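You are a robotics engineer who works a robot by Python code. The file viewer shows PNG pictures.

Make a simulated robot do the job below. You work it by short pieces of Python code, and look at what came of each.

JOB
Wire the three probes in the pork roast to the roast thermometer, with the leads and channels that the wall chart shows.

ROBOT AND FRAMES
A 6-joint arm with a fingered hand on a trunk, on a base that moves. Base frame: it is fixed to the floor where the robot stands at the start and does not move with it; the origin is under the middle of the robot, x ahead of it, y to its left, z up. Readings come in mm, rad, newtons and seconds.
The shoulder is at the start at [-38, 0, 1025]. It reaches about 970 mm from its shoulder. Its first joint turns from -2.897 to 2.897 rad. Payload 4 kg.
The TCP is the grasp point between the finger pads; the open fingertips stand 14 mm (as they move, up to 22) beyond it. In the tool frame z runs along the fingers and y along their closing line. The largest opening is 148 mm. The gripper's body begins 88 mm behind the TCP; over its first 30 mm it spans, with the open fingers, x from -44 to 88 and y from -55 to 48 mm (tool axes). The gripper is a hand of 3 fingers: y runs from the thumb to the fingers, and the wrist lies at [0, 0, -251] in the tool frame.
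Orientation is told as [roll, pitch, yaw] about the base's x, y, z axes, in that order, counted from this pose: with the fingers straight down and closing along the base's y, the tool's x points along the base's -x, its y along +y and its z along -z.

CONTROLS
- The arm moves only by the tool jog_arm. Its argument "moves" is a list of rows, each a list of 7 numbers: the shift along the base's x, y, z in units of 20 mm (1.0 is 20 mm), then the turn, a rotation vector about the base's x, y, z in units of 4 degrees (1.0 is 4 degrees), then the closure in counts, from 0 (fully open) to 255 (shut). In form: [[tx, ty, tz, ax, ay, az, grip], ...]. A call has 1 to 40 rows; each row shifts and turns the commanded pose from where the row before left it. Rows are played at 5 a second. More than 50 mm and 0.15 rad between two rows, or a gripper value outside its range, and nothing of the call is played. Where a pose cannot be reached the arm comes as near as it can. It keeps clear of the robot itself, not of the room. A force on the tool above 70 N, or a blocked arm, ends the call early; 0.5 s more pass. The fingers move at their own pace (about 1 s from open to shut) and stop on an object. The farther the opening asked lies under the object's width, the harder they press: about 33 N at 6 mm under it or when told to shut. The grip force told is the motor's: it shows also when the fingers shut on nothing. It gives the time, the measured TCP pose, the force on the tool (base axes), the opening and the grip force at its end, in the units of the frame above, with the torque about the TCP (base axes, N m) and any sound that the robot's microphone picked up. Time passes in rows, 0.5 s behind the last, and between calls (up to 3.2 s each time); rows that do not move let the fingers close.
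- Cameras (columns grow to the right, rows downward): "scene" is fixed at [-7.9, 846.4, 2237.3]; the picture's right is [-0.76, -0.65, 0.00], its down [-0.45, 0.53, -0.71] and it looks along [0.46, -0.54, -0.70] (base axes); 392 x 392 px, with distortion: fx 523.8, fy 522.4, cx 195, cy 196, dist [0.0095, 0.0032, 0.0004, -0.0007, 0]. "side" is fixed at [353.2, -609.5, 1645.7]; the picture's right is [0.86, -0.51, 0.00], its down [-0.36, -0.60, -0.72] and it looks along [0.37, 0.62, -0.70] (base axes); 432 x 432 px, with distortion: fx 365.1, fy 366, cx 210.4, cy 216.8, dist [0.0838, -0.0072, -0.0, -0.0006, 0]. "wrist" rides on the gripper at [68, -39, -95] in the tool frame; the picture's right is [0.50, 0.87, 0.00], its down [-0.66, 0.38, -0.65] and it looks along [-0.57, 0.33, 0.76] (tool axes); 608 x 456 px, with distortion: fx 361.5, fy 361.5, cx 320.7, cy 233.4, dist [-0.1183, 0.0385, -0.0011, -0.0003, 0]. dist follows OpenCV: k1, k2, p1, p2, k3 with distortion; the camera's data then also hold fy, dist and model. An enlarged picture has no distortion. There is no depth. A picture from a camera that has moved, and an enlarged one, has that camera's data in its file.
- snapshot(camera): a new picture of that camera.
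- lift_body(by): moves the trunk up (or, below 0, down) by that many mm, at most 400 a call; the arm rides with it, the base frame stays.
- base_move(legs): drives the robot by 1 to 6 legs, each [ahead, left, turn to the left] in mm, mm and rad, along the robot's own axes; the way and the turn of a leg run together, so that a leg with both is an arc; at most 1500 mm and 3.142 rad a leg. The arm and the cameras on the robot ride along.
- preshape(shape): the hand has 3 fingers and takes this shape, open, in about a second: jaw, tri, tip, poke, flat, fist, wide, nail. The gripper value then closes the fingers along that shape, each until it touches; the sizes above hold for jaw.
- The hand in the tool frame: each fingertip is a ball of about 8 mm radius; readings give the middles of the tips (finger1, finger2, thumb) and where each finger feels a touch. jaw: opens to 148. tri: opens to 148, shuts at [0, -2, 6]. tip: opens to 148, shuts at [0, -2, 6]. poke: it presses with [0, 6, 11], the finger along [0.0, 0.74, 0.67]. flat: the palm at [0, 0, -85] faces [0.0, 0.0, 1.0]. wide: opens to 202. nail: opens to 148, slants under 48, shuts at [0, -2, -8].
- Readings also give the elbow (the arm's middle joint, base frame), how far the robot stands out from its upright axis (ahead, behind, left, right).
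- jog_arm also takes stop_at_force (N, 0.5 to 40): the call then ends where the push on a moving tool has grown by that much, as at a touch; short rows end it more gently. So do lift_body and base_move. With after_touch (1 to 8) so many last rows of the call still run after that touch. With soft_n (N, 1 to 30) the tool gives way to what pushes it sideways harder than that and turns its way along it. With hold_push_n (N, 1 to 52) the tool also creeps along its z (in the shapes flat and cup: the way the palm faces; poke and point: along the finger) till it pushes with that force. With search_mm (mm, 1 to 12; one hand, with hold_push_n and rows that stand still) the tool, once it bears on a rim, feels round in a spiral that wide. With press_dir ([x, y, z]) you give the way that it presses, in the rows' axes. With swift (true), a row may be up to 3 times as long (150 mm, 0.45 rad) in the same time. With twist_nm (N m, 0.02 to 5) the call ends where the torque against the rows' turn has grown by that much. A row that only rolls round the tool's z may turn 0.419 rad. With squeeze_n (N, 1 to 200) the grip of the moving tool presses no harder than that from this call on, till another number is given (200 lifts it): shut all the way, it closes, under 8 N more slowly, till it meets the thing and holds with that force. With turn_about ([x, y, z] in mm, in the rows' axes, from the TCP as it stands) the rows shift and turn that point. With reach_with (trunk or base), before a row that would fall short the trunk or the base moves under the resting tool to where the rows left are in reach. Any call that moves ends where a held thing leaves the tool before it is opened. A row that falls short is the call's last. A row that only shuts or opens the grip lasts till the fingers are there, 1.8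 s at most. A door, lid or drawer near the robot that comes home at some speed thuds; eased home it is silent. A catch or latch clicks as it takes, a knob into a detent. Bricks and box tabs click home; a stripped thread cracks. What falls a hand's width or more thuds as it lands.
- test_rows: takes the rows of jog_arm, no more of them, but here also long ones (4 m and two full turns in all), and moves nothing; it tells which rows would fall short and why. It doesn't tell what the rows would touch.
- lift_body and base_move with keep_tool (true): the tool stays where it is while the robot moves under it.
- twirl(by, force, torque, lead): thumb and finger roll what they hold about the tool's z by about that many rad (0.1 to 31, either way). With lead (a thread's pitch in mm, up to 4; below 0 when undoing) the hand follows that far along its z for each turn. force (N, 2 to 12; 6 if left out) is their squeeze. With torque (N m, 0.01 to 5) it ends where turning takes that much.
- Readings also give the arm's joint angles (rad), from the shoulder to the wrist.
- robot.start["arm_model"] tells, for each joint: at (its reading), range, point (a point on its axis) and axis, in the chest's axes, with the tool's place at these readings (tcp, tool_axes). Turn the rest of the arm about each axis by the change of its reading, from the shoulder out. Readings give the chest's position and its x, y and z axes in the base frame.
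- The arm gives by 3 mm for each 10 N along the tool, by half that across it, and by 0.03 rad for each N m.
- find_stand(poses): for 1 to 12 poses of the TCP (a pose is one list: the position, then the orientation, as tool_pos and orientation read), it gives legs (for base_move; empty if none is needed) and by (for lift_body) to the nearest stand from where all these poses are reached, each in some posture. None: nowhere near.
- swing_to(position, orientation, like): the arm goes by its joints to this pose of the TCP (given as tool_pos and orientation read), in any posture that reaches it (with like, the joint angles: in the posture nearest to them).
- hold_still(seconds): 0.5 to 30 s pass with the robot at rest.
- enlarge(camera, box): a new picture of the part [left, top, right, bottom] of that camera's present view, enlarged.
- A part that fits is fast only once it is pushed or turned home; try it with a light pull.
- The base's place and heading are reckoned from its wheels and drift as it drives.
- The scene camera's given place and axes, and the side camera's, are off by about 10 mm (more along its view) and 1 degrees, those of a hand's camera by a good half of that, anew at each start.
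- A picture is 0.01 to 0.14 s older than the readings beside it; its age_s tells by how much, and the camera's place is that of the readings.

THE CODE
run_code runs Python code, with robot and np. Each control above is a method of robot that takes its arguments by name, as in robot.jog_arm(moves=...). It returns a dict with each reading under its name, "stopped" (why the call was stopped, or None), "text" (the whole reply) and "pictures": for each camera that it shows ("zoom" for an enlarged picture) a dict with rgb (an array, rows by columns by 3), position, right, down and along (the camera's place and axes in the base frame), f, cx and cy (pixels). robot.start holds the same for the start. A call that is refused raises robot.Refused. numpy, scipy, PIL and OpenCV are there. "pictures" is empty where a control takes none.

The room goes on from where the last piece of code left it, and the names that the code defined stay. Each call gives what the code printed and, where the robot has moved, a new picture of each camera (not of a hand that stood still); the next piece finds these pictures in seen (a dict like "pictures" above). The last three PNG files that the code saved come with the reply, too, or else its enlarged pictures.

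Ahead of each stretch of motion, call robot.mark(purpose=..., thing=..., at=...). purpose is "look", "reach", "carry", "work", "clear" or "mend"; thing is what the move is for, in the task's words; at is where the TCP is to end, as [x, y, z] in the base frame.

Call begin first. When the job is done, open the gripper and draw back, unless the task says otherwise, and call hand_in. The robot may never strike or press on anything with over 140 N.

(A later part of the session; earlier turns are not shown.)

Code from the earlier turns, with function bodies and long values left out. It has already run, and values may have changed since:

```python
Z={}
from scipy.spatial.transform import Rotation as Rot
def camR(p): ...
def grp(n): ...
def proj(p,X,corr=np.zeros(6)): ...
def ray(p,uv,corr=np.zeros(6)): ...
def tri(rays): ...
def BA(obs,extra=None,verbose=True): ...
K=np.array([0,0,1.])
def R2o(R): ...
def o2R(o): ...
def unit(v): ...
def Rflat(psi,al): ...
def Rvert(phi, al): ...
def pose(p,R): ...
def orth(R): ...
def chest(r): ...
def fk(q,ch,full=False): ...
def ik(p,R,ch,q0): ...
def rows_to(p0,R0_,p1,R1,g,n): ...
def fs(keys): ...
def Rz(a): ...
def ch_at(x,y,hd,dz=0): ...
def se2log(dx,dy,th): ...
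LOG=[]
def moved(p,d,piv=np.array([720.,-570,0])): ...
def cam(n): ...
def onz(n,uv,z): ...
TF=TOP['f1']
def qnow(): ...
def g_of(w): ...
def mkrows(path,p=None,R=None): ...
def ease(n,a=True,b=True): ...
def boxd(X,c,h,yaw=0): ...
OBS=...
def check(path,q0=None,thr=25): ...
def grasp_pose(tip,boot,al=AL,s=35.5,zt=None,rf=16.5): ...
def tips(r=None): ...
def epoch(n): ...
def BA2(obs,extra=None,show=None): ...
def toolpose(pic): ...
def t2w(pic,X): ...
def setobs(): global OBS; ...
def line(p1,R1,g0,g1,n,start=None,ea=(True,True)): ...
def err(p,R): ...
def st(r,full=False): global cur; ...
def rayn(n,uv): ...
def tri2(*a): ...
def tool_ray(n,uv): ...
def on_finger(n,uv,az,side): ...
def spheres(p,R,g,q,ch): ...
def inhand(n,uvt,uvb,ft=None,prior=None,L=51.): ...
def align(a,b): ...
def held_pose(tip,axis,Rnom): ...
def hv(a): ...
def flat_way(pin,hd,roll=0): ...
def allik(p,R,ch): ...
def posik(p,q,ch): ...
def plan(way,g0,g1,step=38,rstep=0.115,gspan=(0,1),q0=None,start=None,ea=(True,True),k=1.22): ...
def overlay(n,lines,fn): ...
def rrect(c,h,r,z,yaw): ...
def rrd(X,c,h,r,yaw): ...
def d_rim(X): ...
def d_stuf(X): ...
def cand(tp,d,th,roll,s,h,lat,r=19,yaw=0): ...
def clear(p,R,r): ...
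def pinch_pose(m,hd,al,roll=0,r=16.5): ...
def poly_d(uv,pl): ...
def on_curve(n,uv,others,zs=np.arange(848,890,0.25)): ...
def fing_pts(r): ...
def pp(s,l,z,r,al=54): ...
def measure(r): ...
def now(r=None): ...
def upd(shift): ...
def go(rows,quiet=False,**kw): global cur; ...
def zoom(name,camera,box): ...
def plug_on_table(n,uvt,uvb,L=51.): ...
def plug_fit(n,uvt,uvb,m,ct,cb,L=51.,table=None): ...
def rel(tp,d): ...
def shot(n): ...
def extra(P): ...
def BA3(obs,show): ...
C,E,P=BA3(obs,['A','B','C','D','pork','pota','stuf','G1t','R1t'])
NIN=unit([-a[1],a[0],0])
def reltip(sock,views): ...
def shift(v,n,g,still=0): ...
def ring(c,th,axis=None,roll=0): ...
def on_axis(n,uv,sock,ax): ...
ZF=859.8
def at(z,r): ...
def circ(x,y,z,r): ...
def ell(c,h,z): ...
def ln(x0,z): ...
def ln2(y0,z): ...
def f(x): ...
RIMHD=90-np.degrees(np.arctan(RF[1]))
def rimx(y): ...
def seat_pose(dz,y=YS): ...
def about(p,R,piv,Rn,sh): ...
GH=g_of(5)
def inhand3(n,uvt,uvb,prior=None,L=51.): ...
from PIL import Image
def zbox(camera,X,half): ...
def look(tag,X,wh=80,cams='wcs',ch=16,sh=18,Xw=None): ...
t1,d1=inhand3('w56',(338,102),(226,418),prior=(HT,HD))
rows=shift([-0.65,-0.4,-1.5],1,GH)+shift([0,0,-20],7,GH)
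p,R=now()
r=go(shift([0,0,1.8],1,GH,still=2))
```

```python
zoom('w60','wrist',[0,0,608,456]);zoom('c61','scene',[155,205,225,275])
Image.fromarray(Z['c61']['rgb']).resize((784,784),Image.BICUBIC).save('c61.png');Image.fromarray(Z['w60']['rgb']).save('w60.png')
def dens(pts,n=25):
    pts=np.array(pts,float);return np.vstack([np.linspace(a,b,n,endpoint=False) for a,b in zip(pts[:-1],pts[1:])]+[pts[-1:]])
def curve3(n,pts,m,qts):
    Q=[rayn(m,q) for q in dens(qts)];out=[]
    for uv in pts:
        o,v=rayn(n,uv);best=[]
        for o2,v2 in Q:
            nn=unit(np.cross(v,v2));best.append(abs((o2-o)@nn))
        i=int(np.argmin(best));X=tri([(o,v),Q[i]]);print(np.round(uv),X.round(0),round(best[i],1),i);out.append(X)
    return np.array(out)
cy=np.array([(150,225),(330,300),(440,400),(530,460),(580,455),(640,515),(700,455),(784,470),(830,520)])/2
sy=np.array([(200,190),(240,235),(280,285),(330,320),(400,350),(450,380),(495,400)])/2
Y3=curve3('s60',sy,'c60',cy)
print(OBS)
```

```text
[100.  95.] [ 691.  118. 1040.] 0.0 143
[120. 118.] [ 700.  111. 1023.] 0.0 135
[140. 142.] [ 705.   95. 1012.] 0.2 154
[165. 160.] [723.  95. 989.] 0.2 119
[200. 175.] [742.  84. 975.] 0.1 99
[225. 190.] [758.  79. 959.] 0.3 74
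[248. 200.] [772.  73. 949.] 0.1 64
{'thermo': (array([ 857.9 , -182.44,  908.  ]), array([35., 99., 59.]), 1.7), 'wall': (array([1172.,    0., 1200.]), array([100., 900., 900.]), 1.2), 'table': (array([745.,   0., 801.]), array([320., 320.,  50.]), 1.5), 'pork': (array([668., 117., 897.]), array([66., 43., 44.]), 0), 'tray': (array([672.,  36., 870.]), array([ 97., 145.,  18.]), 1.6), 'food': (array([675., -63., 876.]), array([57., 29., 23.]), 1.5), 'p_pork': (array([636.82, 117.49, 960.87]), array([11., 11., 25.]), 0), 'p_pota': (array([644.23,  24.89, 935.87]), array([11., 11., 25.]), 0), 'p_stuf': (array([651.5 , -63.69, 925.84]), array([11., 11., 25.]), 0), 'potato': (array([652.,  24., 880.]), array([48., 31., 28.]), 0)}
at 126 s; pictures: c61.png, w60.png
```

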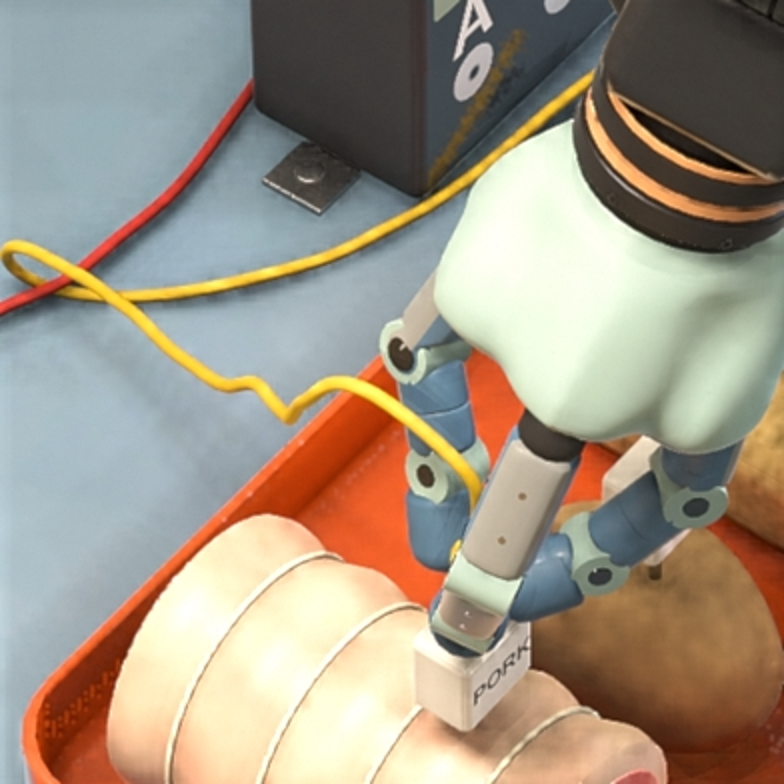

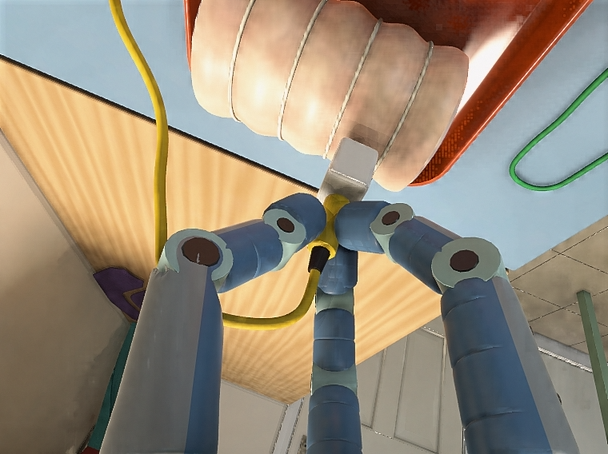

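```python
R2t,R2b=onz('c58',(187/2*0+130/2,497/2),857),onz('c58',(276/2,386/2),857)
R1t,R1b=onz('c58',(187/2,521/2),857),onz('c58',(384/2,504/2),857)
d2=unit(R2t-R2b);hd2=np.degrees(np.arctan2(d2[1],d2[0]));m2=R2t-d2*33.8;print(hd2,m2)
ch=chest(cur);print(qnow())
def show(nm,pose):
    print(nm,pose[0].round(1))
    for a in allik(*pose,ch): print('   ',a)
show('R2',pinch_pose([m2[0],m2[1],ZF],hd2,55,roll=2,r=18))
show('seat20',pinch_pose([rimx(20),20,897],RIMHD,55,roll=2,r=18))
for roll in (0,-30,-60,30):
    show('D%d'%roll,held_pose(P['D']-NIN*14,NIN,Rot.from_rotvec(NIN*np.radians(roll)).as_matrix()@Rflat(1.8,70)@TF))
d1=unit(R1t-R1b);hd1=np.degrees(np.arctan2(d1[1],d1[0]));m1=R1t-d1*33.8;print(hd1,m1)
show('R1',pinch_pose([m1[0],m1[1],ZF],hd1,55,roll=2,r=18))
for L in LOG[-32:]: print(L['t'],L['tool_pos'],L['gripper_width'],L['grip_force'],L['wrist_force'],L['joint angles'],L['fingertips'])
```

```text
87.37839335712113 [992.3  117.51 857.  ]
[-0.18  0.73  0.69 -0.29  1.32 -1.12]
R2 [992.7 117.7 870.6]
    [ 0.52  0.71  1.5   1.94  0.45 -1.07]
    [ 0.52  0.71  1.5  -1.2  -0.45  2.07]
seat20 [767.7  20.3 907.8]
    [ 0.18  0.33  2.11 -0.39 -0.47  1.36]
    [ 0.18  0.33  2.11  2.76  0.46 -1.78]
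D0 [ 775.2 -257.   893.2]
    [-0.45  0.5   2.2  -1.06  1.45 -2.3 ]
    [-0.45  0.5   2.2   2.08 -1.45  0.84]
D-30 [ 775.1 -255.2  893. ]
    [-0.41  0.57  2.07 -0.95  1.55 -2.87]
    [-0.41  0.57  2.07  2.19 -1.55  0.27]
D-60 [ 775.1 -253.7  891.9]
    [-0.37  0.68  1.96 -0.9   1.69  2.91]
    [-0.38  0.68  1.96  2.24 -1.69 -0.23]
D30 [ 775.2 -258.7  892.4]
    [-0.5   0.49  2.32 -1.2   1.43 -1.67]
    [-0.5   0.49  2.32  1.95 -1.43  1.47]
45.472689678565274 [952.56 123.59 857.  ]
R1 [953.  123.5 870.6]
    [ 0.2   0.7   1.48  1.43 -0.46  0.09]
57.5 [732.9, -120.9, 943.0] 5.3 13.5 [1.5, 0.4, -0.7] [-0.021, -0.037, 0.0, 2.489, 0.431, -0.396, 0.782] [[4.9, 1.5, 3.9], [-4.3, 3.5, 3.2], [0.2, -6.5, 4.6]]
61.2 [732.2, -207.0, 960.0] 5.2 13.9 [0.3, 0.4, 0.3] [-0.469, 0.019, 0.0, 2.353, 1.915, -1.051, 0.333] [[4.9, 1.5, 3.9], [-4.3, 3.5, 3.2], [-0.1, -6.9, 3.4]]
64.4 [680.1, -228.2, 871.9] 5.2 13.2 [0.4, 0.3, -0.6] [-0.503, 0.449, 0.0, 1.981, 2.37, -1.302, 0.641] [[4.9, 1.5, 3.9], [-4.3, 3.5, 3.2], [-0.1, -6.9, 3.4]]
66.8 [688.1, -219.1, 900.7] 24.6 0.0 [-0.1, 1.3, -0.5] [-0.536, 0.325, 0.0, 2.105, 2.211, -1.239, 0.559] [[16.6, 10.0, 6.2], [-17.0, 10.3, 5.6], [0.4, -19.7, 6.3]]
71.1 [703.1, -170.3, 874.5] 28.3 0.0 [0.6, 0.0, -0.3] [-0.412, 0.236, 0.0, 2.531, 1.157, -0.909, 0.78] [[18.4, 11.6, 6.2], [-18.9, 11.0, 6.9], [0.0, -21.4, 6.4]]
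73.1 [699.9, -166.9, 870.6] 18.2 0.1 [-0.9, 1.1, 6.0] [-0.436, 0.276, 0.0, 2.492, 1.222, -0.937, 0.777] [[16.0, 9.5, 5.9], [-13.5, 9.4, 6.3], [0.7, -17.3, 5.4]]
74.5 [700.0, -167.8, 866.4] 16.3 5.7 [-0.7, 0.0, 2.2] [-0.436, 0.283, 0.0, 2.492, 1.216, -0.937, 0.785] [[7.3, 4.2, 2.5], [-10.1, 9.6, 3.7], [0.2, -12.6, 4.3]]
75.4 [700.7, -168.2, 879.3] 16.3 6.2 [0.3, -0.9, -0.1] [-0.436, 0.236, 0.0, 2.496, 1.25, -0.923, 0.733] [[7.3, 4.2, 2.5], [-10.1, 8.8, 4.4], [0.2, -12.6, 4.3]]
79.3 [773.8, -207.6, 895.9] 16.3 6.3 [0.4, 0.1, 0.3] [-0.349, 0.443, 0.0, 2.039, 2.155, -1.358, 0.634] [[7.3, 4.2, 2.5], [-10.1, 8.8, 4.4], [0.2, -12.6, 4.3]]
80.2 [785.7, -208.2, 898.2] 16.3 5.9 [0.4, -0.8, -0.4] [-0.325, 0.429, 0.0, 2.056, 2.136, -1.342, 0.627] [[7.3, 4.2, 2.5], [-10.1, 8.8, 4.4], [0.2, -12.6, 4.3]]
82.3 [798.4, -207.3, 899.5] 16.4 5.9 [-1.3, 0.0, -0.6] [-0.298, 0.421, 0.0, 2.066, 2.115, -1.326, 0.621] [[7.3, 4.2, 2.5], [-10.1, 8.8, 4.4], [0.2, -12.6, 4.3]]
84.3 [804.4, -206.8, 899.9] 14.4 12.0 [-7.1, -0.5, 2.8] [-0.279, 0.414, 0.0, 2.075, 2.103, -1.316, 0.616] [[2.1, 2.3, -0.4], [-7.2, 8.2, 3.8], [0.5, -10.1, 2.6]]
86.4 [774.5, -208.7, 889.9] 19.1 0.0 [0.1, 0.2, 3.7] [-0.408, 0.6, 0.0, 2.046, 2.016, -1.532, 0.785] [[3.7, 2.8, 0.7], [-8.8, 9.9, 3.3], [-0.2, -11.5, 3.8]]
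87.3 [774.7, -207.6, 890.0] 33.3 0.2 [-0.1, 0.1, 0.1] [-0.408, 0.602, 0.0, 2.046, 2.018, -1.531, 0.785] [[20.9, 11.4, 5.1], [-21.4, 12.1, 6.2], [-0.5, -24.3, 5.8]]
89.3 [776.4, -207.9, 889.8] 3.2 2.4 [-2.4, -0.5, 1.3] [-0.405, 0.6, 0.0, 2.049, 2.014, -1.529, 0.785] [[9.2, 5.6, 5.5], [-8.5, 5.2, 5.4], [-0.6, -9.3, 5.3]]
91.9 [785.4, -207.8, 893.6] 2.9 4.6 [-9.2, -1.3, 4.4] [-0.386, 0.59, 0.0, 2.061, 1.995, -1.524, 0.784] [[5.8, 4.6, 4.9], [-9.7, 5.3, 6.4], [0.2, -10.8, 6.3]]
93.1 [782.4, -208.2, 891.1] 3.2 0.6 [-0.8, 0.4, 2.2] [-0.393, 0.597, 0.0, 2.058, 2.0, -1.524, 0.789] [[7.7, 5.1, 5.0], [-7.7, 5.9, 7.3], [0.2, -10.8, 6.3]]
95.3 [777.8, -206.1, 939.1] 32.1 0.1 [-0.4, -0.3, -0.2] [-0.408, 0.483, 0.0, 2.063, 2.018, -1.576, 0.695] [[20.0, 12.7, 6.8], [-22.2, 12.5, 6.1], [-0.4, -25.2, 6.0]]
99.4 [903.4, 234.1, 894.2] 23.8 0.1 [-1.0, 0.3, 0.4] [0.314, 0.852, 0.0, 1.086, 1.276, 0.223, -0.26] [[16.7, 9.4, 5.7], [-17.2, 10.7, 6.0], [-0.3, -19.9, 5.5]]
101.9 [900.1, 244.4, 869.9] 19.5 0.1 [-0.1, 0.0, 2.5] [0.305, 0.916, 0.0, 1.03, 1.312, 0.213, -0.293] [[14.2, 9.7, 5.6], [-14.3, 9.0, 5.8], [-0.2, -17.5, 6.2]]
103.0 [900.8, 244.3, 866.7] 15.0 6.2 [-1.2, -0.4, 3.3] [0.305, 0.922, 0.0, 1.028, 1.325, 0.213, -0.305] [[6.2, 4.2, 1.5], [-10.2, 8.5, 4.7], [-0.2, -13.4, 4.6]]
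103.9 [901.5, 242.8, 878.3] 13.6 3.1 [-0.5, 0.5, -0.2] [0.307, 0.901, 0.0, 1.031, 1.246, 0.218, -0.227] [[9.3, 5.7, 3.9], [-10.4, 6.9, 5.2], [-0.5, -13.7, 6.0]]
104.8 [900.3, 244.4, 881.8] 12.3 4.6 [0.3, 0.7, 0.0] [0.307, 0.895, 0.0, 1.031, 1.222, 0.22, -0.201] [[5.0, 2.8, 2.1], [-9.9, 7.6, 5.1], [-0.1, -13.8, 5.2]]
108.2 [764.7, 71.1, 912.5] 11.4 5.8 [-0.5, 0.3, -0.6] [0.138, 0.394, 0.0, 1.906, -0.337, -0.276, 1.339] [[4.4, 2.4, 2.1], [-9.9, 7.6, 5.1], [-0.1, -13.8, 5.2]]
109.9 [764.9, 70.0, 906.4] 12.3 11.8 [-2.0, 0.0, 10.2] [0.141, 0.417, 0.0, 1.941, -0.262, -0.387, 1.264] [[4.3, 1.5, 1.8], [-9.2, 8.1, 5.2], [0.0, -12.5, 4.7]]
111.7 [765.2, 70.4, 900.5] 12.9 1.0 [0.2, -0.7, 5.1] [0.141, 0.428, 0.0, 1.943, -0.251, -0.398, 1.251] [[12.5, 8.1, 6.2], [-13.0, 6.7, 6.3], [0.0, -13.6, 6.3]]
113.6 [764.1, 69.8, 913.9] 13.3 15.5 [-0.3, 0.4, -0.1] [0.14, 0.398, 0.0, 1.936, -0.276, -0.356, 1.279] [[8.0, 5.0, 3.9], [-9.9, 7.2, 5.9], [0.0, -11.7, 6.1]]
120.1 [635.7, 113.5, 1033.7] 12.0 15.7 [1.1, -0.5, 0.0] [-0.185, 0.656, 0.0, 0.78, -0.325, 1.244, -1.093] [[7.6, 6.0, 2.3], [-8.9, 7.2, 5.2], [0.0, -11.7, 6.1]]
121.2 [633.3, 113.5, 1025.5] 12.5 15.8 [-0.3, 0.1, 0.2] [-0.182, 0.74, 0.0, 0.635, -0.293, 1.368, -1.138] [[7.6, 6.0, 2.3], [-8.9, 7.2, 5.2], [-0.4, -12.3, 4.5]]
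123.3 [632.5, 112.9, 1009.4] 13.0 22.1 [0.0, -2.0, 8.2] [-0.182, 0.73, 0.0, 0.703, -0.298, 1.309, -1.119] [[6.8, 6.6, 3.1], [-8.9, 7.2, 5.2], [0.3, -11.7, 5.2]]
124.6 [631.6, 113.4, 1009.0] 12.3 15.7 [-0.1, -0.5, 1.0] [-0.182, 0.735, 0.0, 0.691, -0.297, 1.319, -1.121] [[6.8, 6.6, 3.1], [-10.2, 7.0, 5.5], [-0.3, -13.1, 5.3]]
125.7 [631.7, 113.5, 1009.3] 12.8 21.8 [1.4, -1.0, -4.5] [-0.182, 0.735, 0.0, 0.688, -0.295, 1.323, -1.122] [[6.8, 6.6, 3.1], [-9.0, 7.4, 5.5], [-0.2, -12.2, 5.0]]
at 126 s; pictures: none, as the robot has not moved
```

```python
YL=dens([[637,117,1025],[640,120,1052],[665,122,1058],[691,118,1040],[705,98,1012],[742,84,975],[772,73,949],[830,47,915],[880,25,885],[900,18,870]],6)
def leadgap(path,L,q0=None):
    ch=chest(cur);q=qnow() if q0 is None else q0;out=[]
    for p,R,g in path:
        q,e=ik(p,R,ch,q);out.append(min((round(float(np.linalg.norm(L-X,axis=1).min()-s-2)),nm) for nm,X,s in spheres(p,R,g,q,ch)))
    print([f'{a}{b[0]}' for a,b in out])
p,R=now()
pg,Rg=pinch_pose([m2[0],m2[1],ZF],hd2,55,roll=2,r=21)
pre=pg+K*24-hv(hd2)*8
G34=g_of(36)
path0=[(p-K*1,R,g_of(20)),(p-K*1,R,G34)]
up=p+K*62+np.array([-6,-8,0])
path1=plan([(up,R),(np.array([760,125,1100]),None),(np.array([930,115,1010]),None),(pre,Rg,-1)],G34,g_of(24),gspan=(0.6,0.9),start=(p-K*1,R),step=40,rstep=0.125)
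path=path0+path1
check(path);leadgap(path,YL)
print([ (a.round(0).tolist(),B[:,2].round(2).tolist()) for a,B,g in path[::3]])
rows=mkrows(path);print(np.abs(np.array(rows)[:,:6]).max(0),max(np.linalg.norm(r[3:6]) for r in rows)*4*np.pi/180,max(np.linalg.norm(r[:3]) for r in rows)*20)
print(robot.test_rows(moves=rows)['text'] if len(rows)<=40 else len(rows))
```

```text
[[-0.18  0.73  0.69 -0.3   1.33 -1.12]
 [-0.2   0.78  0.42 -0.29  1.55 -1.17]
 [-0.06  0.45  1.08 -0.58  0.95 -0.18]
 [ 0.3   0.4   1.57 -0.99  0.11  1.2 ]
 [ 0.53  0.65  1.53 -1.27 -0.45  2.14]]
rows 33 ikerr 0.0 max dq [0.04 0.05 0.11 0.04 0.09 0.15] minJ6 -0.45 end q [ 0.53  0.65  1.53 -1.27 -0.45  2.14]
{('fing', 'table'): (23, 32), ('fing', 'p_pork'): (4, 0)}
['12f', '12f', '11f', '9f', '9f', '19f', '20f', '16f', '13f', '16f', '26f', '35f', '45f', '55f', '64f', '72f', '81c', '78c', '76c', '76c', '77c', '79c', '81c', '83c', '80f', '76f', '71f', '68f', '66f', '64f', '62f', '61f', '60f']
[([632.0, 114.0, 1010.0], [0.2, 0.26, -0.95]), ([629.0, 110.0, 1041.0], [0.2, 0.25, -0.95]), ([651.0, 111.0, 1089.0], [0.24, 0.32, -0.92]), ([701.0, 119.0, 1097.0], [0.32, 0.41, -0.85]), ([753.0, 125.0, 1100.0], [0.38, 0.51, -0.77]), ([810.0, 124.0, 1089.0], [0.41, 0.6, -0.69]), ([869.0, 120.0, 1059.0], [0.4, 0.67, -0.63]), ([919.0, 116.0, 1021.0], [0.34, 0.73, -0.6]), ([954.0, 113.0, 980.0], [0.24, 0.78, -0.58]), ([978.0, 112.0, 937.0], [0.13, 0.81, -0.58]), ([989.0, 111.0, 907.0], [0.05, 0.82, -0.58])]
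[1.   0.16 1.23 1.17 1.56 1.45] 0.11934912296682217 24.948706544603265
every row is in reach
fingertips at the last pose, as now bent (base frame): [[995.0, 118.0, 900.0], [1002.0, 112.0, 888.0], [981.0, 112.0, 888.0]]
at 126 s; pictures: scene, wrist, side
```

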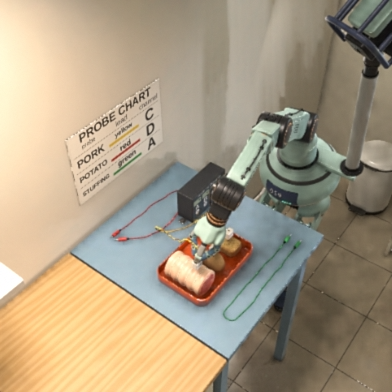

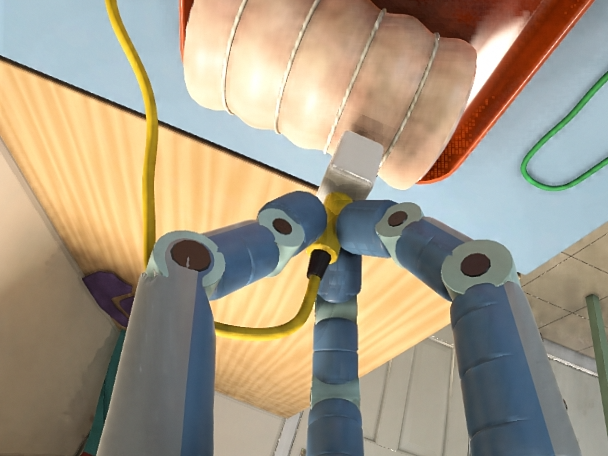

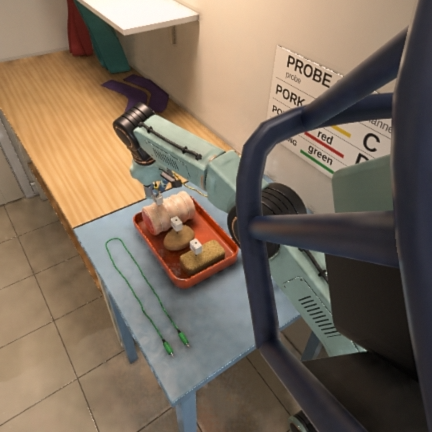

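```python
p,R=now()
robot.mark(purpose='clear',thing='yellow plug in the pork probe',at=[float(a) for a in up+K*8])
path=[(p-K*1.5,R,g_of(22)),(p-K*1.5,R,G34)]+line(up+K*8,R,G34,G34,4,start=(p-K*1.5,R))
r=go(mkrows(path),squeeze_n=6)
look('62',P['pork']+K*20,wh=150,ch=24,sh=26)
```

```text
{'stopped': None, 't': 128.2, 'wrist_force': [-0.5, -1.2, 0.1], 'torque': [0.03, 0.01, 0.03], 'gripper_width': 35.6, 'grip_force': 0.2, 'fingertips': [[22.2, 12.6, 5.1], [-21.8, 13.1, 6.0], [-0.8, -25.8, 6.3]], 'joint angles': [-0.199, 0.826, 0.0, 0.302, -0.293, 1.609, -1.192]}
est [ 626.58  106.14 1080.28] meas [ 626.95  106.98 1078.51]
at 128 s; pictures: scene, wrist, side, w62.png, c62.png, s62.png
```

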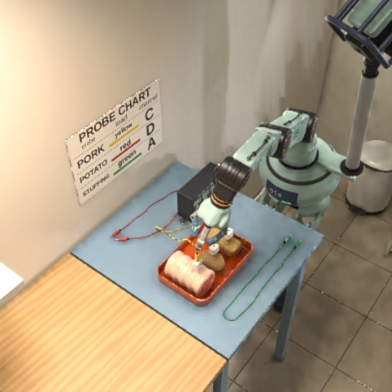

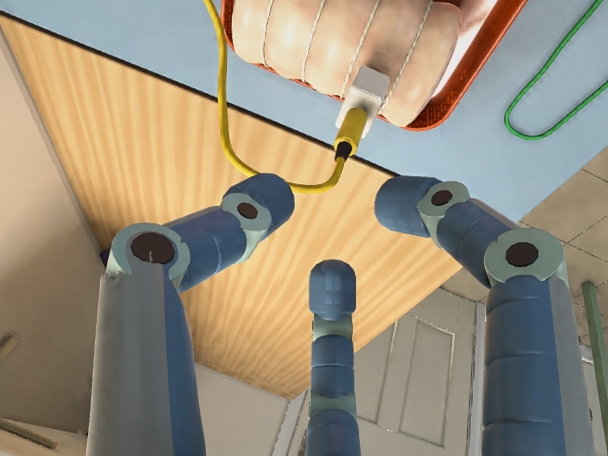

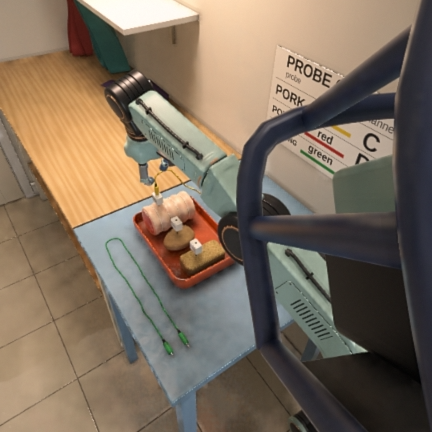

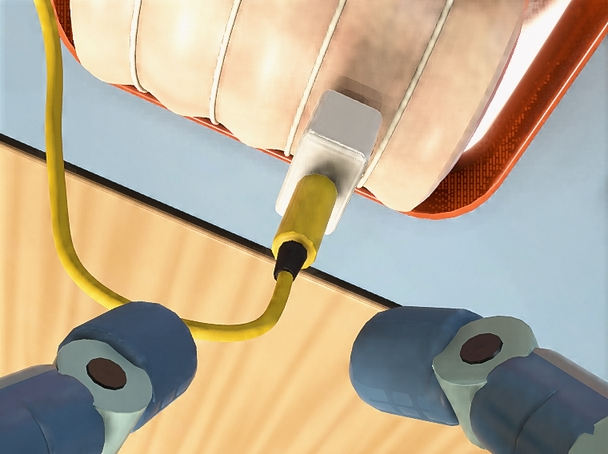

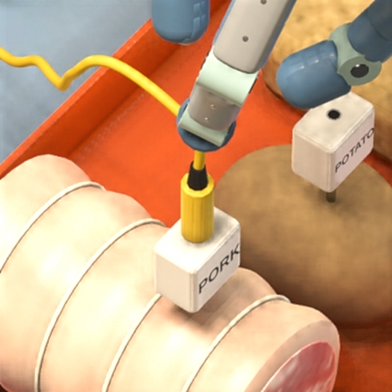

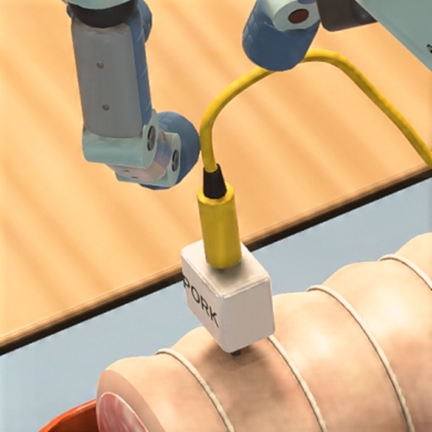

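```python
path=plan([(np.array([680,112,1102]),None),(np.array([780,120,1092]),None),(np.array([930,113,1005]),None),(pre,Rg,-1)],G34,g_of(24),gspan=(0.6,0.9),step=40,rstep=0.125)
check(path);leadgap(path,YL)
rows=mkrows(path)
t=robot.test_rows(moves=rows)['text'];print(t)
if t.startswith('every row'):
    robot.mark(purpose='reach',thing='red plug (far one) for channel D',at=[float(a) for a in pg])
    r=go(rows)
    look('63',m2,wh=130,cams='wc',ch=22)
    for c in 'wc': print(c,proj(cam(c+'63'),np.array([R2t,R2b,R1t,R1b]),C[grp(c)]).round(0).tolist())
```

```text
[[-0.2   0.81  0.32 -0.29  1.6  -1.19]
 [-0.16  0.61  0.7  -0.42  1.34 -0.77]
 [-0.04  0.42  1.16 -0.63  0.89 -0.04]
 [ 0.3   0.4   1.58 -1.    0.11  1.22]
 [ 0.53  0.65  1.53 -1.27 -0.45  2.14]]
rows 29 ikerr 0.0 max dq [0.04 0.05 0.1  0.04 0.09 0.15] minJ6 -0.45 end q [ 0.53  0.65  1.53 -1.27 -0.45  2.14]
{('fing', 'table'): (23, 28)}
['20f', '23f', '25f', '25f', '22f', '20f', '26f', '33f', '41f', '50f', '58f', '67f', '78f', '77c', '74c', '74c', '74c', '76c', '78c', '79c', '78f', '74f', '70f', '67f', '65f', '63f', '62f', '61f', '60f']
every row is in reach
fingertips at the last pose, as now bent (base frame): [[993.0, 129.0, 914.0], [1013.0, 107.0, 881.0], [968.0, 109.0, 882.0]]
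{'stopped': None, 't': 134.4, 'wrist_force': [0.4, 0.0, 0.2], 'torque': [0.03, 0.03, 0.0], 'gripper_width': 23.7, 'grip_force': 0.1, 'fingertips': [[17.8, 9.6, 6.6], [-17.6, 9.7, 7.1], [0.4, -20.0, 6.3]], 'joint angles': [0.532, 0.656, 0.0, 1.52, -1.276, -0.445, 2.145]}
est [992.77 111.12 895.16] meas [993.03 111.5  894.67]
w [[398.0, 115.0], [261.0, 298.0], [343.0, 66.0], [98.0, 57.0]]
c [[133.0, 250.0], [233.0, 174.0], [172.0, 266.0], [307.0, 254.0]]
at 134 s; pictures: scene, wrist, side, w63.png, c63.png
```

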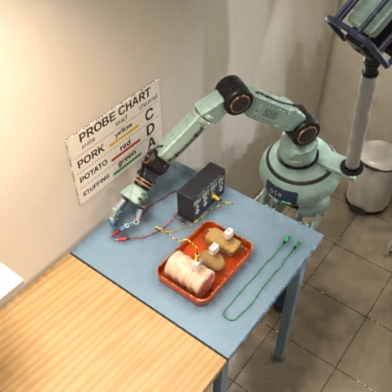

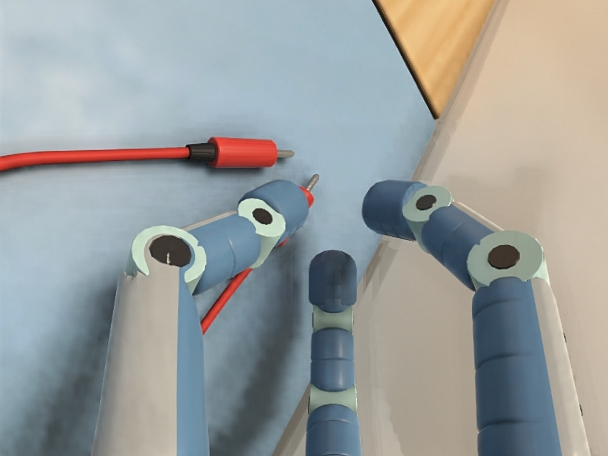

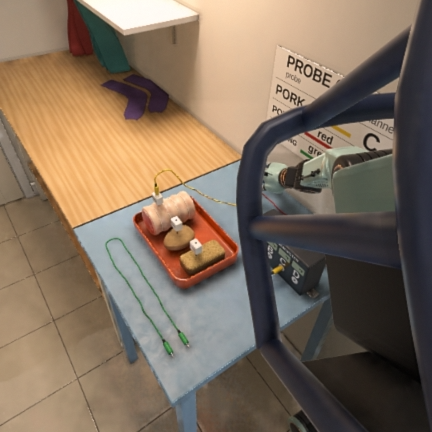

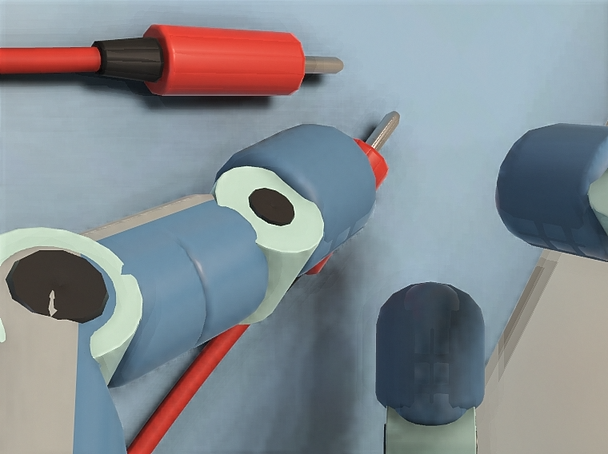

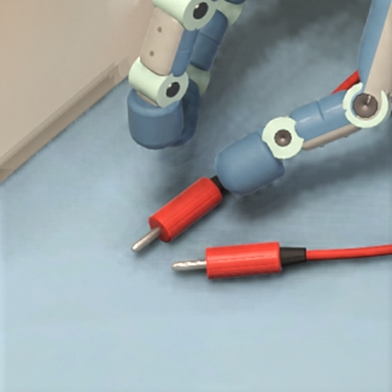

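```python
tw=onz('w63',(396,114),855.4);print(tw,R2t)
R1t,R1b,d1=plug_on_table('w63',(343,66),(98,58))
pg,Rg=pinch_pose([m2[0],m2[1],ZF-2.2],hd2,55,roll=2,r=18)
p,R=now()
path=line(pg+K*8,Rg,g_of(24),g_of(20),2,ea=(True,False))+line(pg,Rg,g_of(20),g_of(20),2,start=(pg+K*8,Rg),ea=(False,True))
r=go(mkrows(path),stop_at_force=8)
look('64',m2,wh=100,cams='wc',ch=18)
for c in 'wc': print(c,proj(cam(c+'64'),np.array([R2t,R2b]),C[grp(c)]).round(0).tolist())
rel(R2t,d2)
```

```text
[994.31 152.07 855.4 ] [993.85 151.28 857.  ]
tip [977.05 148.91 855.4 ] boot [940.56 111.48 855.4 ] L 52.3 z by length 858.7 heading 45.7
{'stopped': None, 't': 135.9, 'wrist_force': [-0.3, -0.6, 0.1], 'torque': [0.02, 0.01, -0.02], 'gripper_width': 20.0, 'grip_force': 0.0, 'fingertips': [[14.8, 8.9, 6.0], [-15.3, 8.8, 6.2], [-0.2, -18.5, 7.0]], 'touch': [None, [-22.1, 8.5, 10.9], None], 'joint angles': [0.522, 0.71, 0.0, 1.499, -1.199, -0.447, 2.065]}
est [992.72 117.55 868.83] meas [992.76 117.24 869.52]
w [[428.0, 53.0], [233.0, 338.0]]
c [[120.0, 261.0], [241.0, 169.0]]
f1 s 19.7 left -0.9 up 23.5
f2 s 34.6 left -15.1 up 1.5
th s 34.2 left 16.1 up 1.6
at 136 s; pictures: scene, wrist, side, w64.png, c64.png
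```

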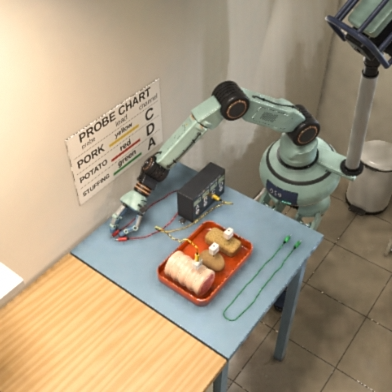

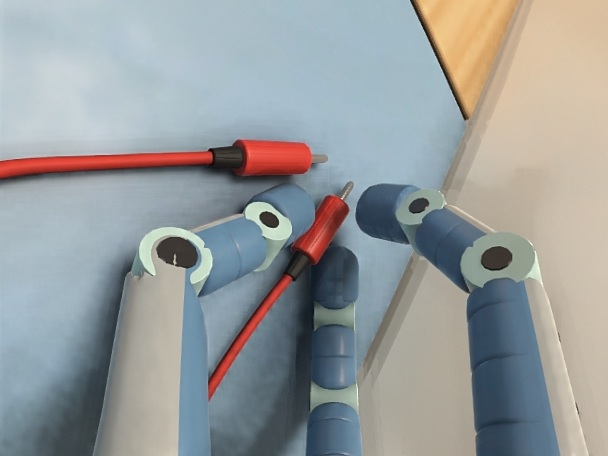

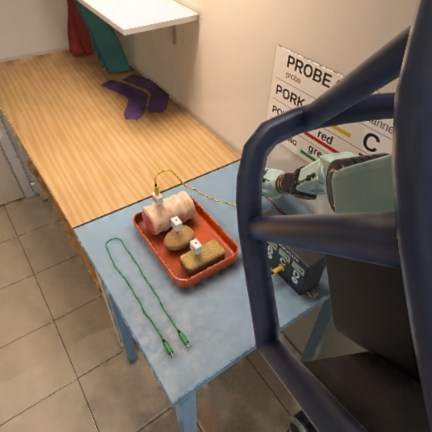

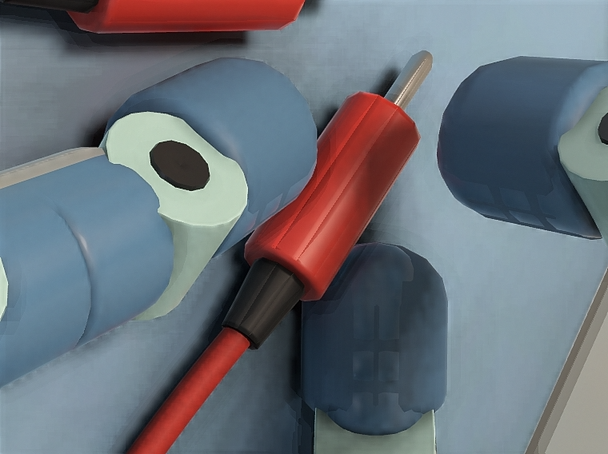

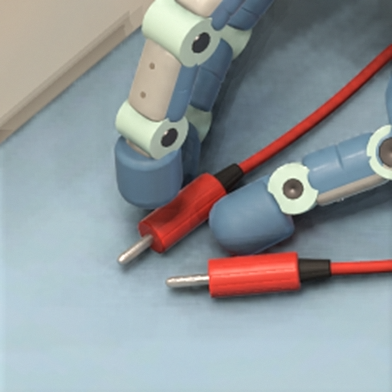

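```python
rows=[[0,0,-1.2/20,0,0,0,g_of(20)]]+[[0,0,-dz/20,0,0,0,g_of(w)] for dz,w in ((1.8,16.5),(1.4,12),(0.3,12),(0,12),(0,12))]
r=go(rows,squeeze_n=6)
look('65',m2,wh=100,cams='wc',ch=18)
rel(R2t,d2)
```

```text
{'stopped': None, 't': 137.5, 'wrist_force': [-2.6, -0.7, 5.0], 'mean force': [-1.86, 0.3, 4.69], 'torque': [0.05, 0.04, 0.05], 'gripper_width': 14.9, 'grip_force': 6.3, 'fingertips': [[6.1, 3.0, 2.6], [-10.0, 8.3, 3.8], [-0.5, -13.4, 5.2]], 'touch': [None, [-8.8, 1.9, 4.8], [-3.5, -10.9, 8.5]], 'joint angles': [0.522, 0.716, 0.0, 1.501, -1.182, -0.452, 2.049]}
est [992.26 117.14 864.54] meas [991.14 116.14 865.54]
f1 s 28.7 left 1.9 up 12.6
f2 s 34.2 left -10.4 up 2.2
th s 34.5 left 13.2 up 0.1
at 138 s; pictures: scene, wrist, side, w65.png, c65.png
```

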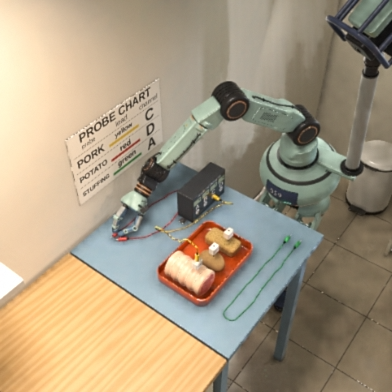

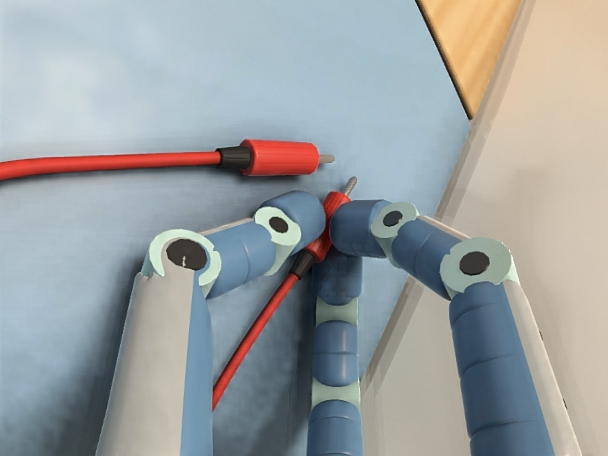

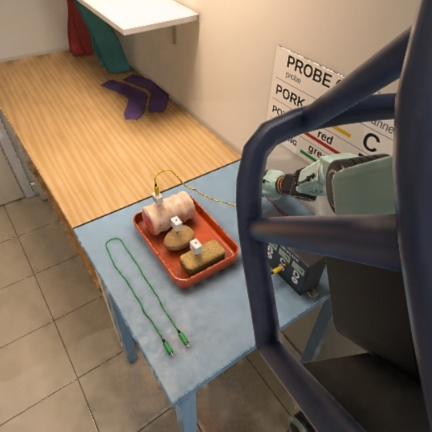

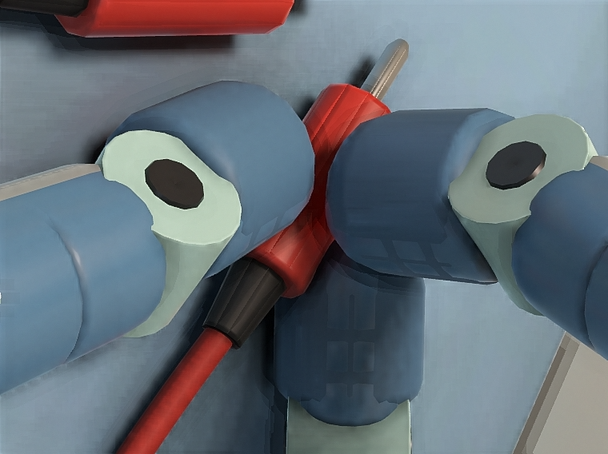

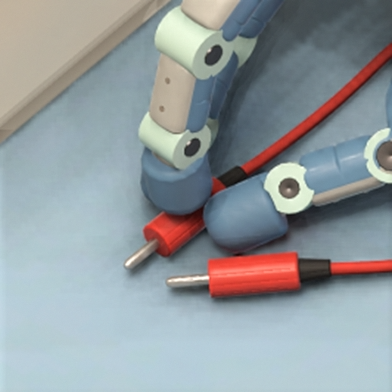

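```python
p,R=now()
robot.mark(purpose='carry',thing='red plug to the tray rim, to settle it into a three-finger grip',at=[float(rimx(20)),20.,900.])
r=go(shift([0,0,15],3,g_of(12)),squeeze_n=6)
look('66',m2+K*13,wh=100,cams='wc',ch=18)
```

```text
{'stopped': None, 't': 138.6, 'wrist_force': [-0.4, 0.1, 0.4], 'torque': [-0.04, 0.01, 0.02], 'gripper_width': 14.1, 'grip_force': 3.2, 'fingertips': [[8.9, 4.8, 4.0], [-10.8, 7.6, 4.8], [0.6, -14.0, 4.6]], 'touch': [None, [-9.9, 0.9, 6.6], [-4.3, -10.5, 5.6]], 'joint angles': [0.525, 0.693, 0.0, 1.499, -1.236, -0.443, 2.105]}
est [992.42 116.97 879.45] meas [992.92 116.46 879.17]
at 139 s; pictures: scene, wrist, side, w66.png, c66.png
```

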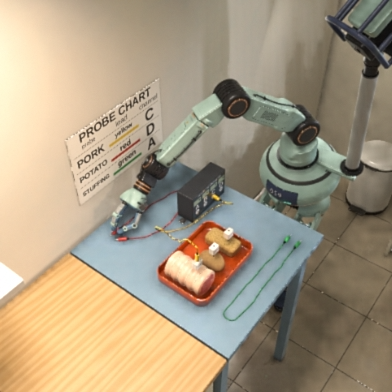

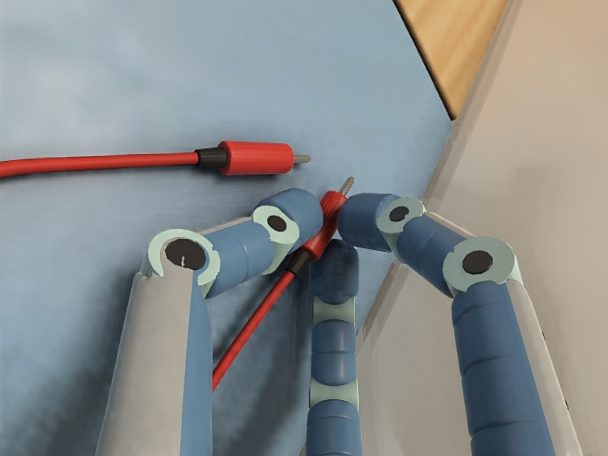

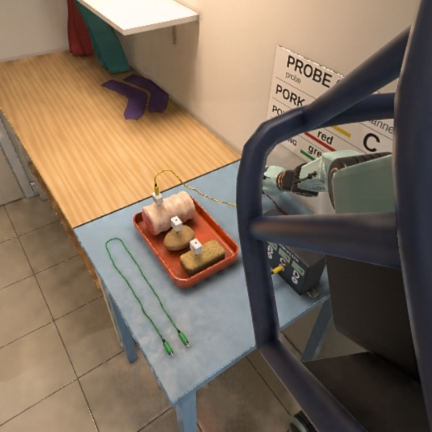

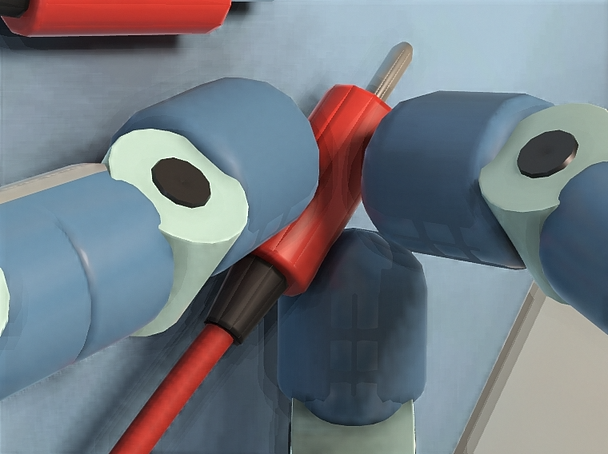

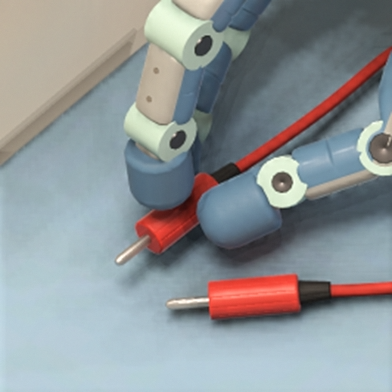

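```python
zoom('c67','scene',[148,216,208,276]);Image.fromarray(Z['c67']['rgb']).resize((784,784),Image.BICUBIC).save('c67.png')
zoom('s67','side',[150,150,250,250]);Image.fromarray(Z['s67']['rgb']).resize((864,864),Image.BICUBIC).save('s67.png')
tp,bp,dd=plug_fit('w66',(408,45),(224,333),'c66',(116,263),(238,168));rel(tp,dd)
```

```text
tip [991.3  151.07 869.28] boot [989.43  99.76 870.93] heading 87.9 pitch -1.8 res [ 0.9  1.1  0.2 -0.8 -0.3  0.7 -0.3  0. ]
f1 s 25.8 left -2.8 up 15.0
f2 s 33.9 left -14.5 up 1.1
th s 34.3 left 9.9 up 1.2
at 139 s; pictures: c67.png, s67.png
```

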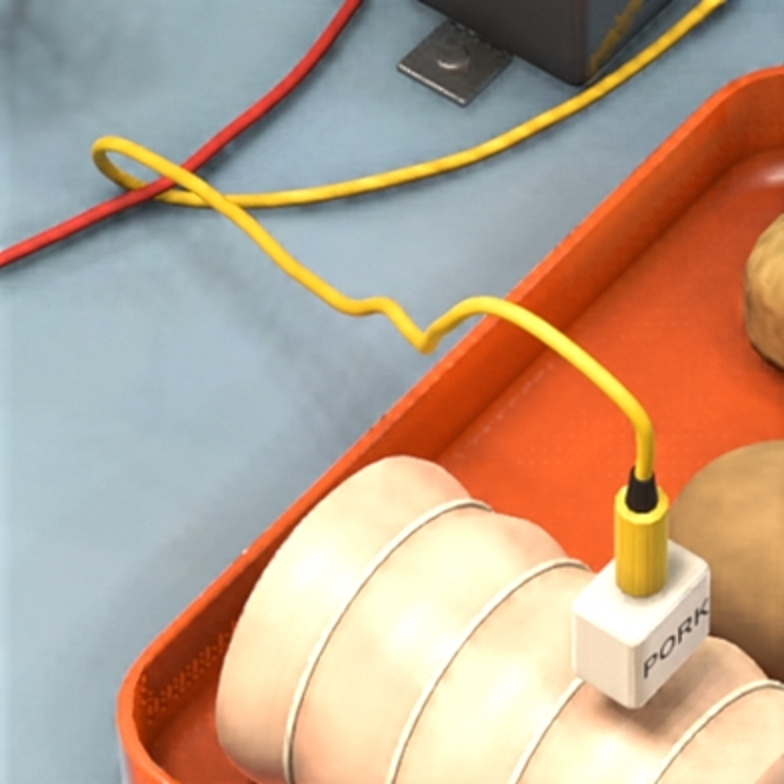

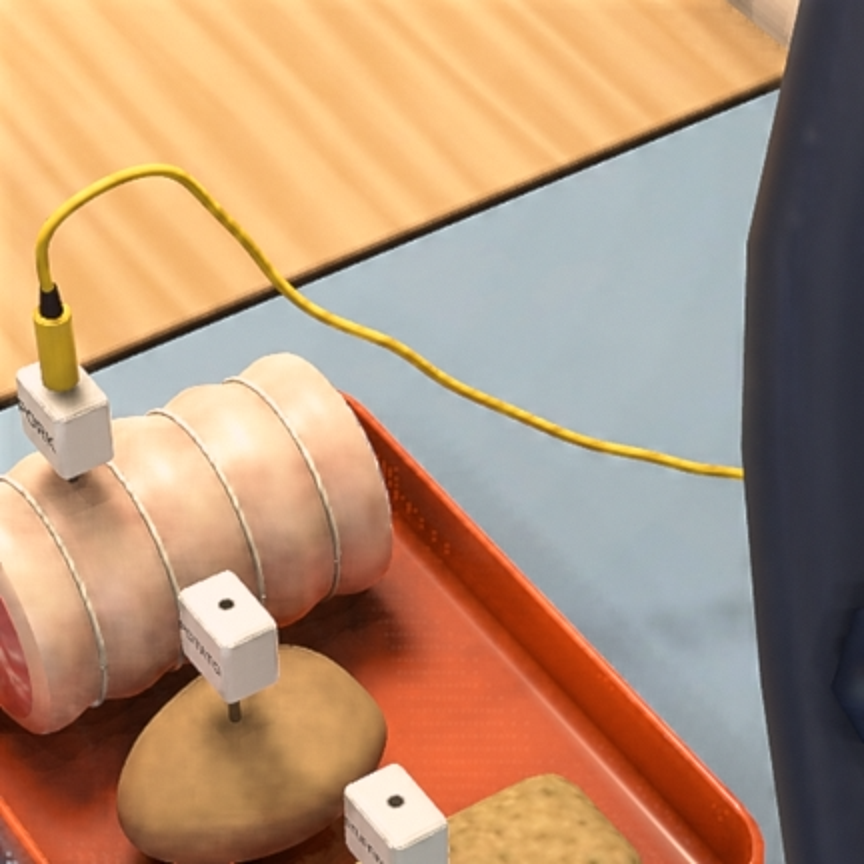

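```python
cy=np.array([(100,145),(130,150),(200,185),(250,225),(290,268),(350,305),(385,305),(425,345),(450,320),(485,303),(530,325),(600,375),(645,425),(643,475)])/2
sy=np.array([(45,240),(100,185),(165,170),(220,215),(290,292),(340,325),(400,350),(450,383),(520,415),(600,445),(670,462),(740,472)])/2
Y3=curve3('s67',sy,'c67',cy)
HT,HD=inhand('w66',(408,45),(224,333))
```

```text
[ 22. 120.] [ 637.  117. 1043.] 0.2 297
[50. 92.] [ 658.  120. 1054.] 0.3 261
[82. 85.] [ 680.  119. 1052.] 0.0 228
[110. 108.] [ 695.  113. 1032.] 0.0 205
[145. 146.] [ 709.   97. 1006.] 0.0 204
[170. 162.] [726.  94. 987.] 0.1 166
[200. 175.] [743.  85. 975.] 0.1 149
[225. 192.] [758.  79. 958.] 0.0 127
[260. 208.] [779.  69. 941.] 0.3 111
[300. 222.] [804.  57. 925.] 0.1 90
[335. 231.] [827.  47. 914.] 0.2 67
[370. 236.] [852.  39. 903.] 0.3 44
inhand res [-0.    0.09  0.3 ] L 50.999642416112266
tip [10.32  3.96 34.93] axis [0.53 0.25 0.81] virtual tip [ -1.73 -10.91  34.93] virtual axis [-0.05 -0.58  0.81] pinch from tip [25.6, 34.7, 34.3]
at 139 s; pictures: none, as the robot has not moved
```

```python
YL=dens(np.vstack([[637,117,1025],Y3,[885,24,885],[903,17,872]]),6)
YS=20
ps,Rs=seat_pose(8,YS);print(ps)
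p,R=now()
def mid(s): return Rot.from_rotvec(Rot.from_matrix(Rs@R.T).as_rotvec()*s).as_matrix()@R
way=[(np.array([975,104,915]),mid(.1)),(np.array([905,65,958]),mid(.4)),(np.array([830,36,966]),mid(.7)),(np.array([783,20,948]),mid(.92)),(ps,Rs)]
G9=g_of(9)
path=plan(way,G9,G9,step=19,rstep=0.07)
check(path,thr=30);leadgap(path,YL)
print([round(float(min(np.linalg.norm(YL-(a+B@(HT-HD*s)),axis=1).min() for s in (0,15,30,45)))) for a,B,g in path])
pe,Re=seat_pose(-7,YS);check(line(pe,Re,G9,G9,2,start=(ps,Rs)),q0=ik(ps,Rs,chest(cur),np.array([0.18,0.33,2.11,-0.39,-0.47,1.36]))[0])
rows=mkrows(path);print(robot.test_rows(moves=rows)['text'])
```

```text
[767.55  18.24 914.42]
[[ 0.52  0.69  1.5  -1.23 -0.44  2.1 ]
 [ 0.51  0.59  1.58 -1.27 -0.43  2.14]
 [ 0.43  0.38  1.82 -1.11 -0.37  2.01]
 [ 0.29  0.25  1.99 -0.74 -0.31  1.69]
 [ 0.18  0.24  2.08 -0.36 -0.33  1.35]
 [ 0.14  0.3   2.11 -0.2  -0.41  1.21]]
rows 20 ikerr 0.0 max dq [0.04 0.05 0.05 0.13 0.02 0.12] minJ6 -0.44 end q [ 0.14  0.3   2.11 -0.2  -0.41  1.21]
{('fing', 'thermo'): (15, 16), ('fing', 'wall'): (29, 0), ('fing', 'table'): (16, 0), ('fing', 'tray'): (8, 19), ('fing', 'food'): (8, 19), ('fing', 'potato'): (22, 19), ('palm', 'thermo'): (7, 19)}
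['57f', '58f', '56f', '52f', '49f', '47f', '47f', '46f', '43f', '39f', '37f', '32f', '29f', '28f', '28f', '27f', '25f', '27f', '29f', '31f']
[124, 119, 113, 105, 97, 89, 81, 73, 64, 56, 50, 45, 38, 28, 15, 11, 20, 29, 36, 41]
rows 2 ikerr 0.0 max dq [0.   0.02 0.   0.01 0.02 0.01] minJ6 -0.45 end q [ 0.14  0.34  2.11 -0.18 -0.45  1.19]
{('fing', 'thermo'): (18, 0), ('fing', 'tray'): (-7, 1), ('fing', 'food'): (-4, 1), ('fing', 'potato'): (20, 0), ('palm', 'thermo'): (5, 1)}
every row is in reach
fingertips at the last pose, as now bent (base frame): [[766.0, 28.0, 920.0], [778.0, 19.0, 906.0], [754.0, 19.0, 906.0]]
at 139 s; pictures: scene, wrist, side
```

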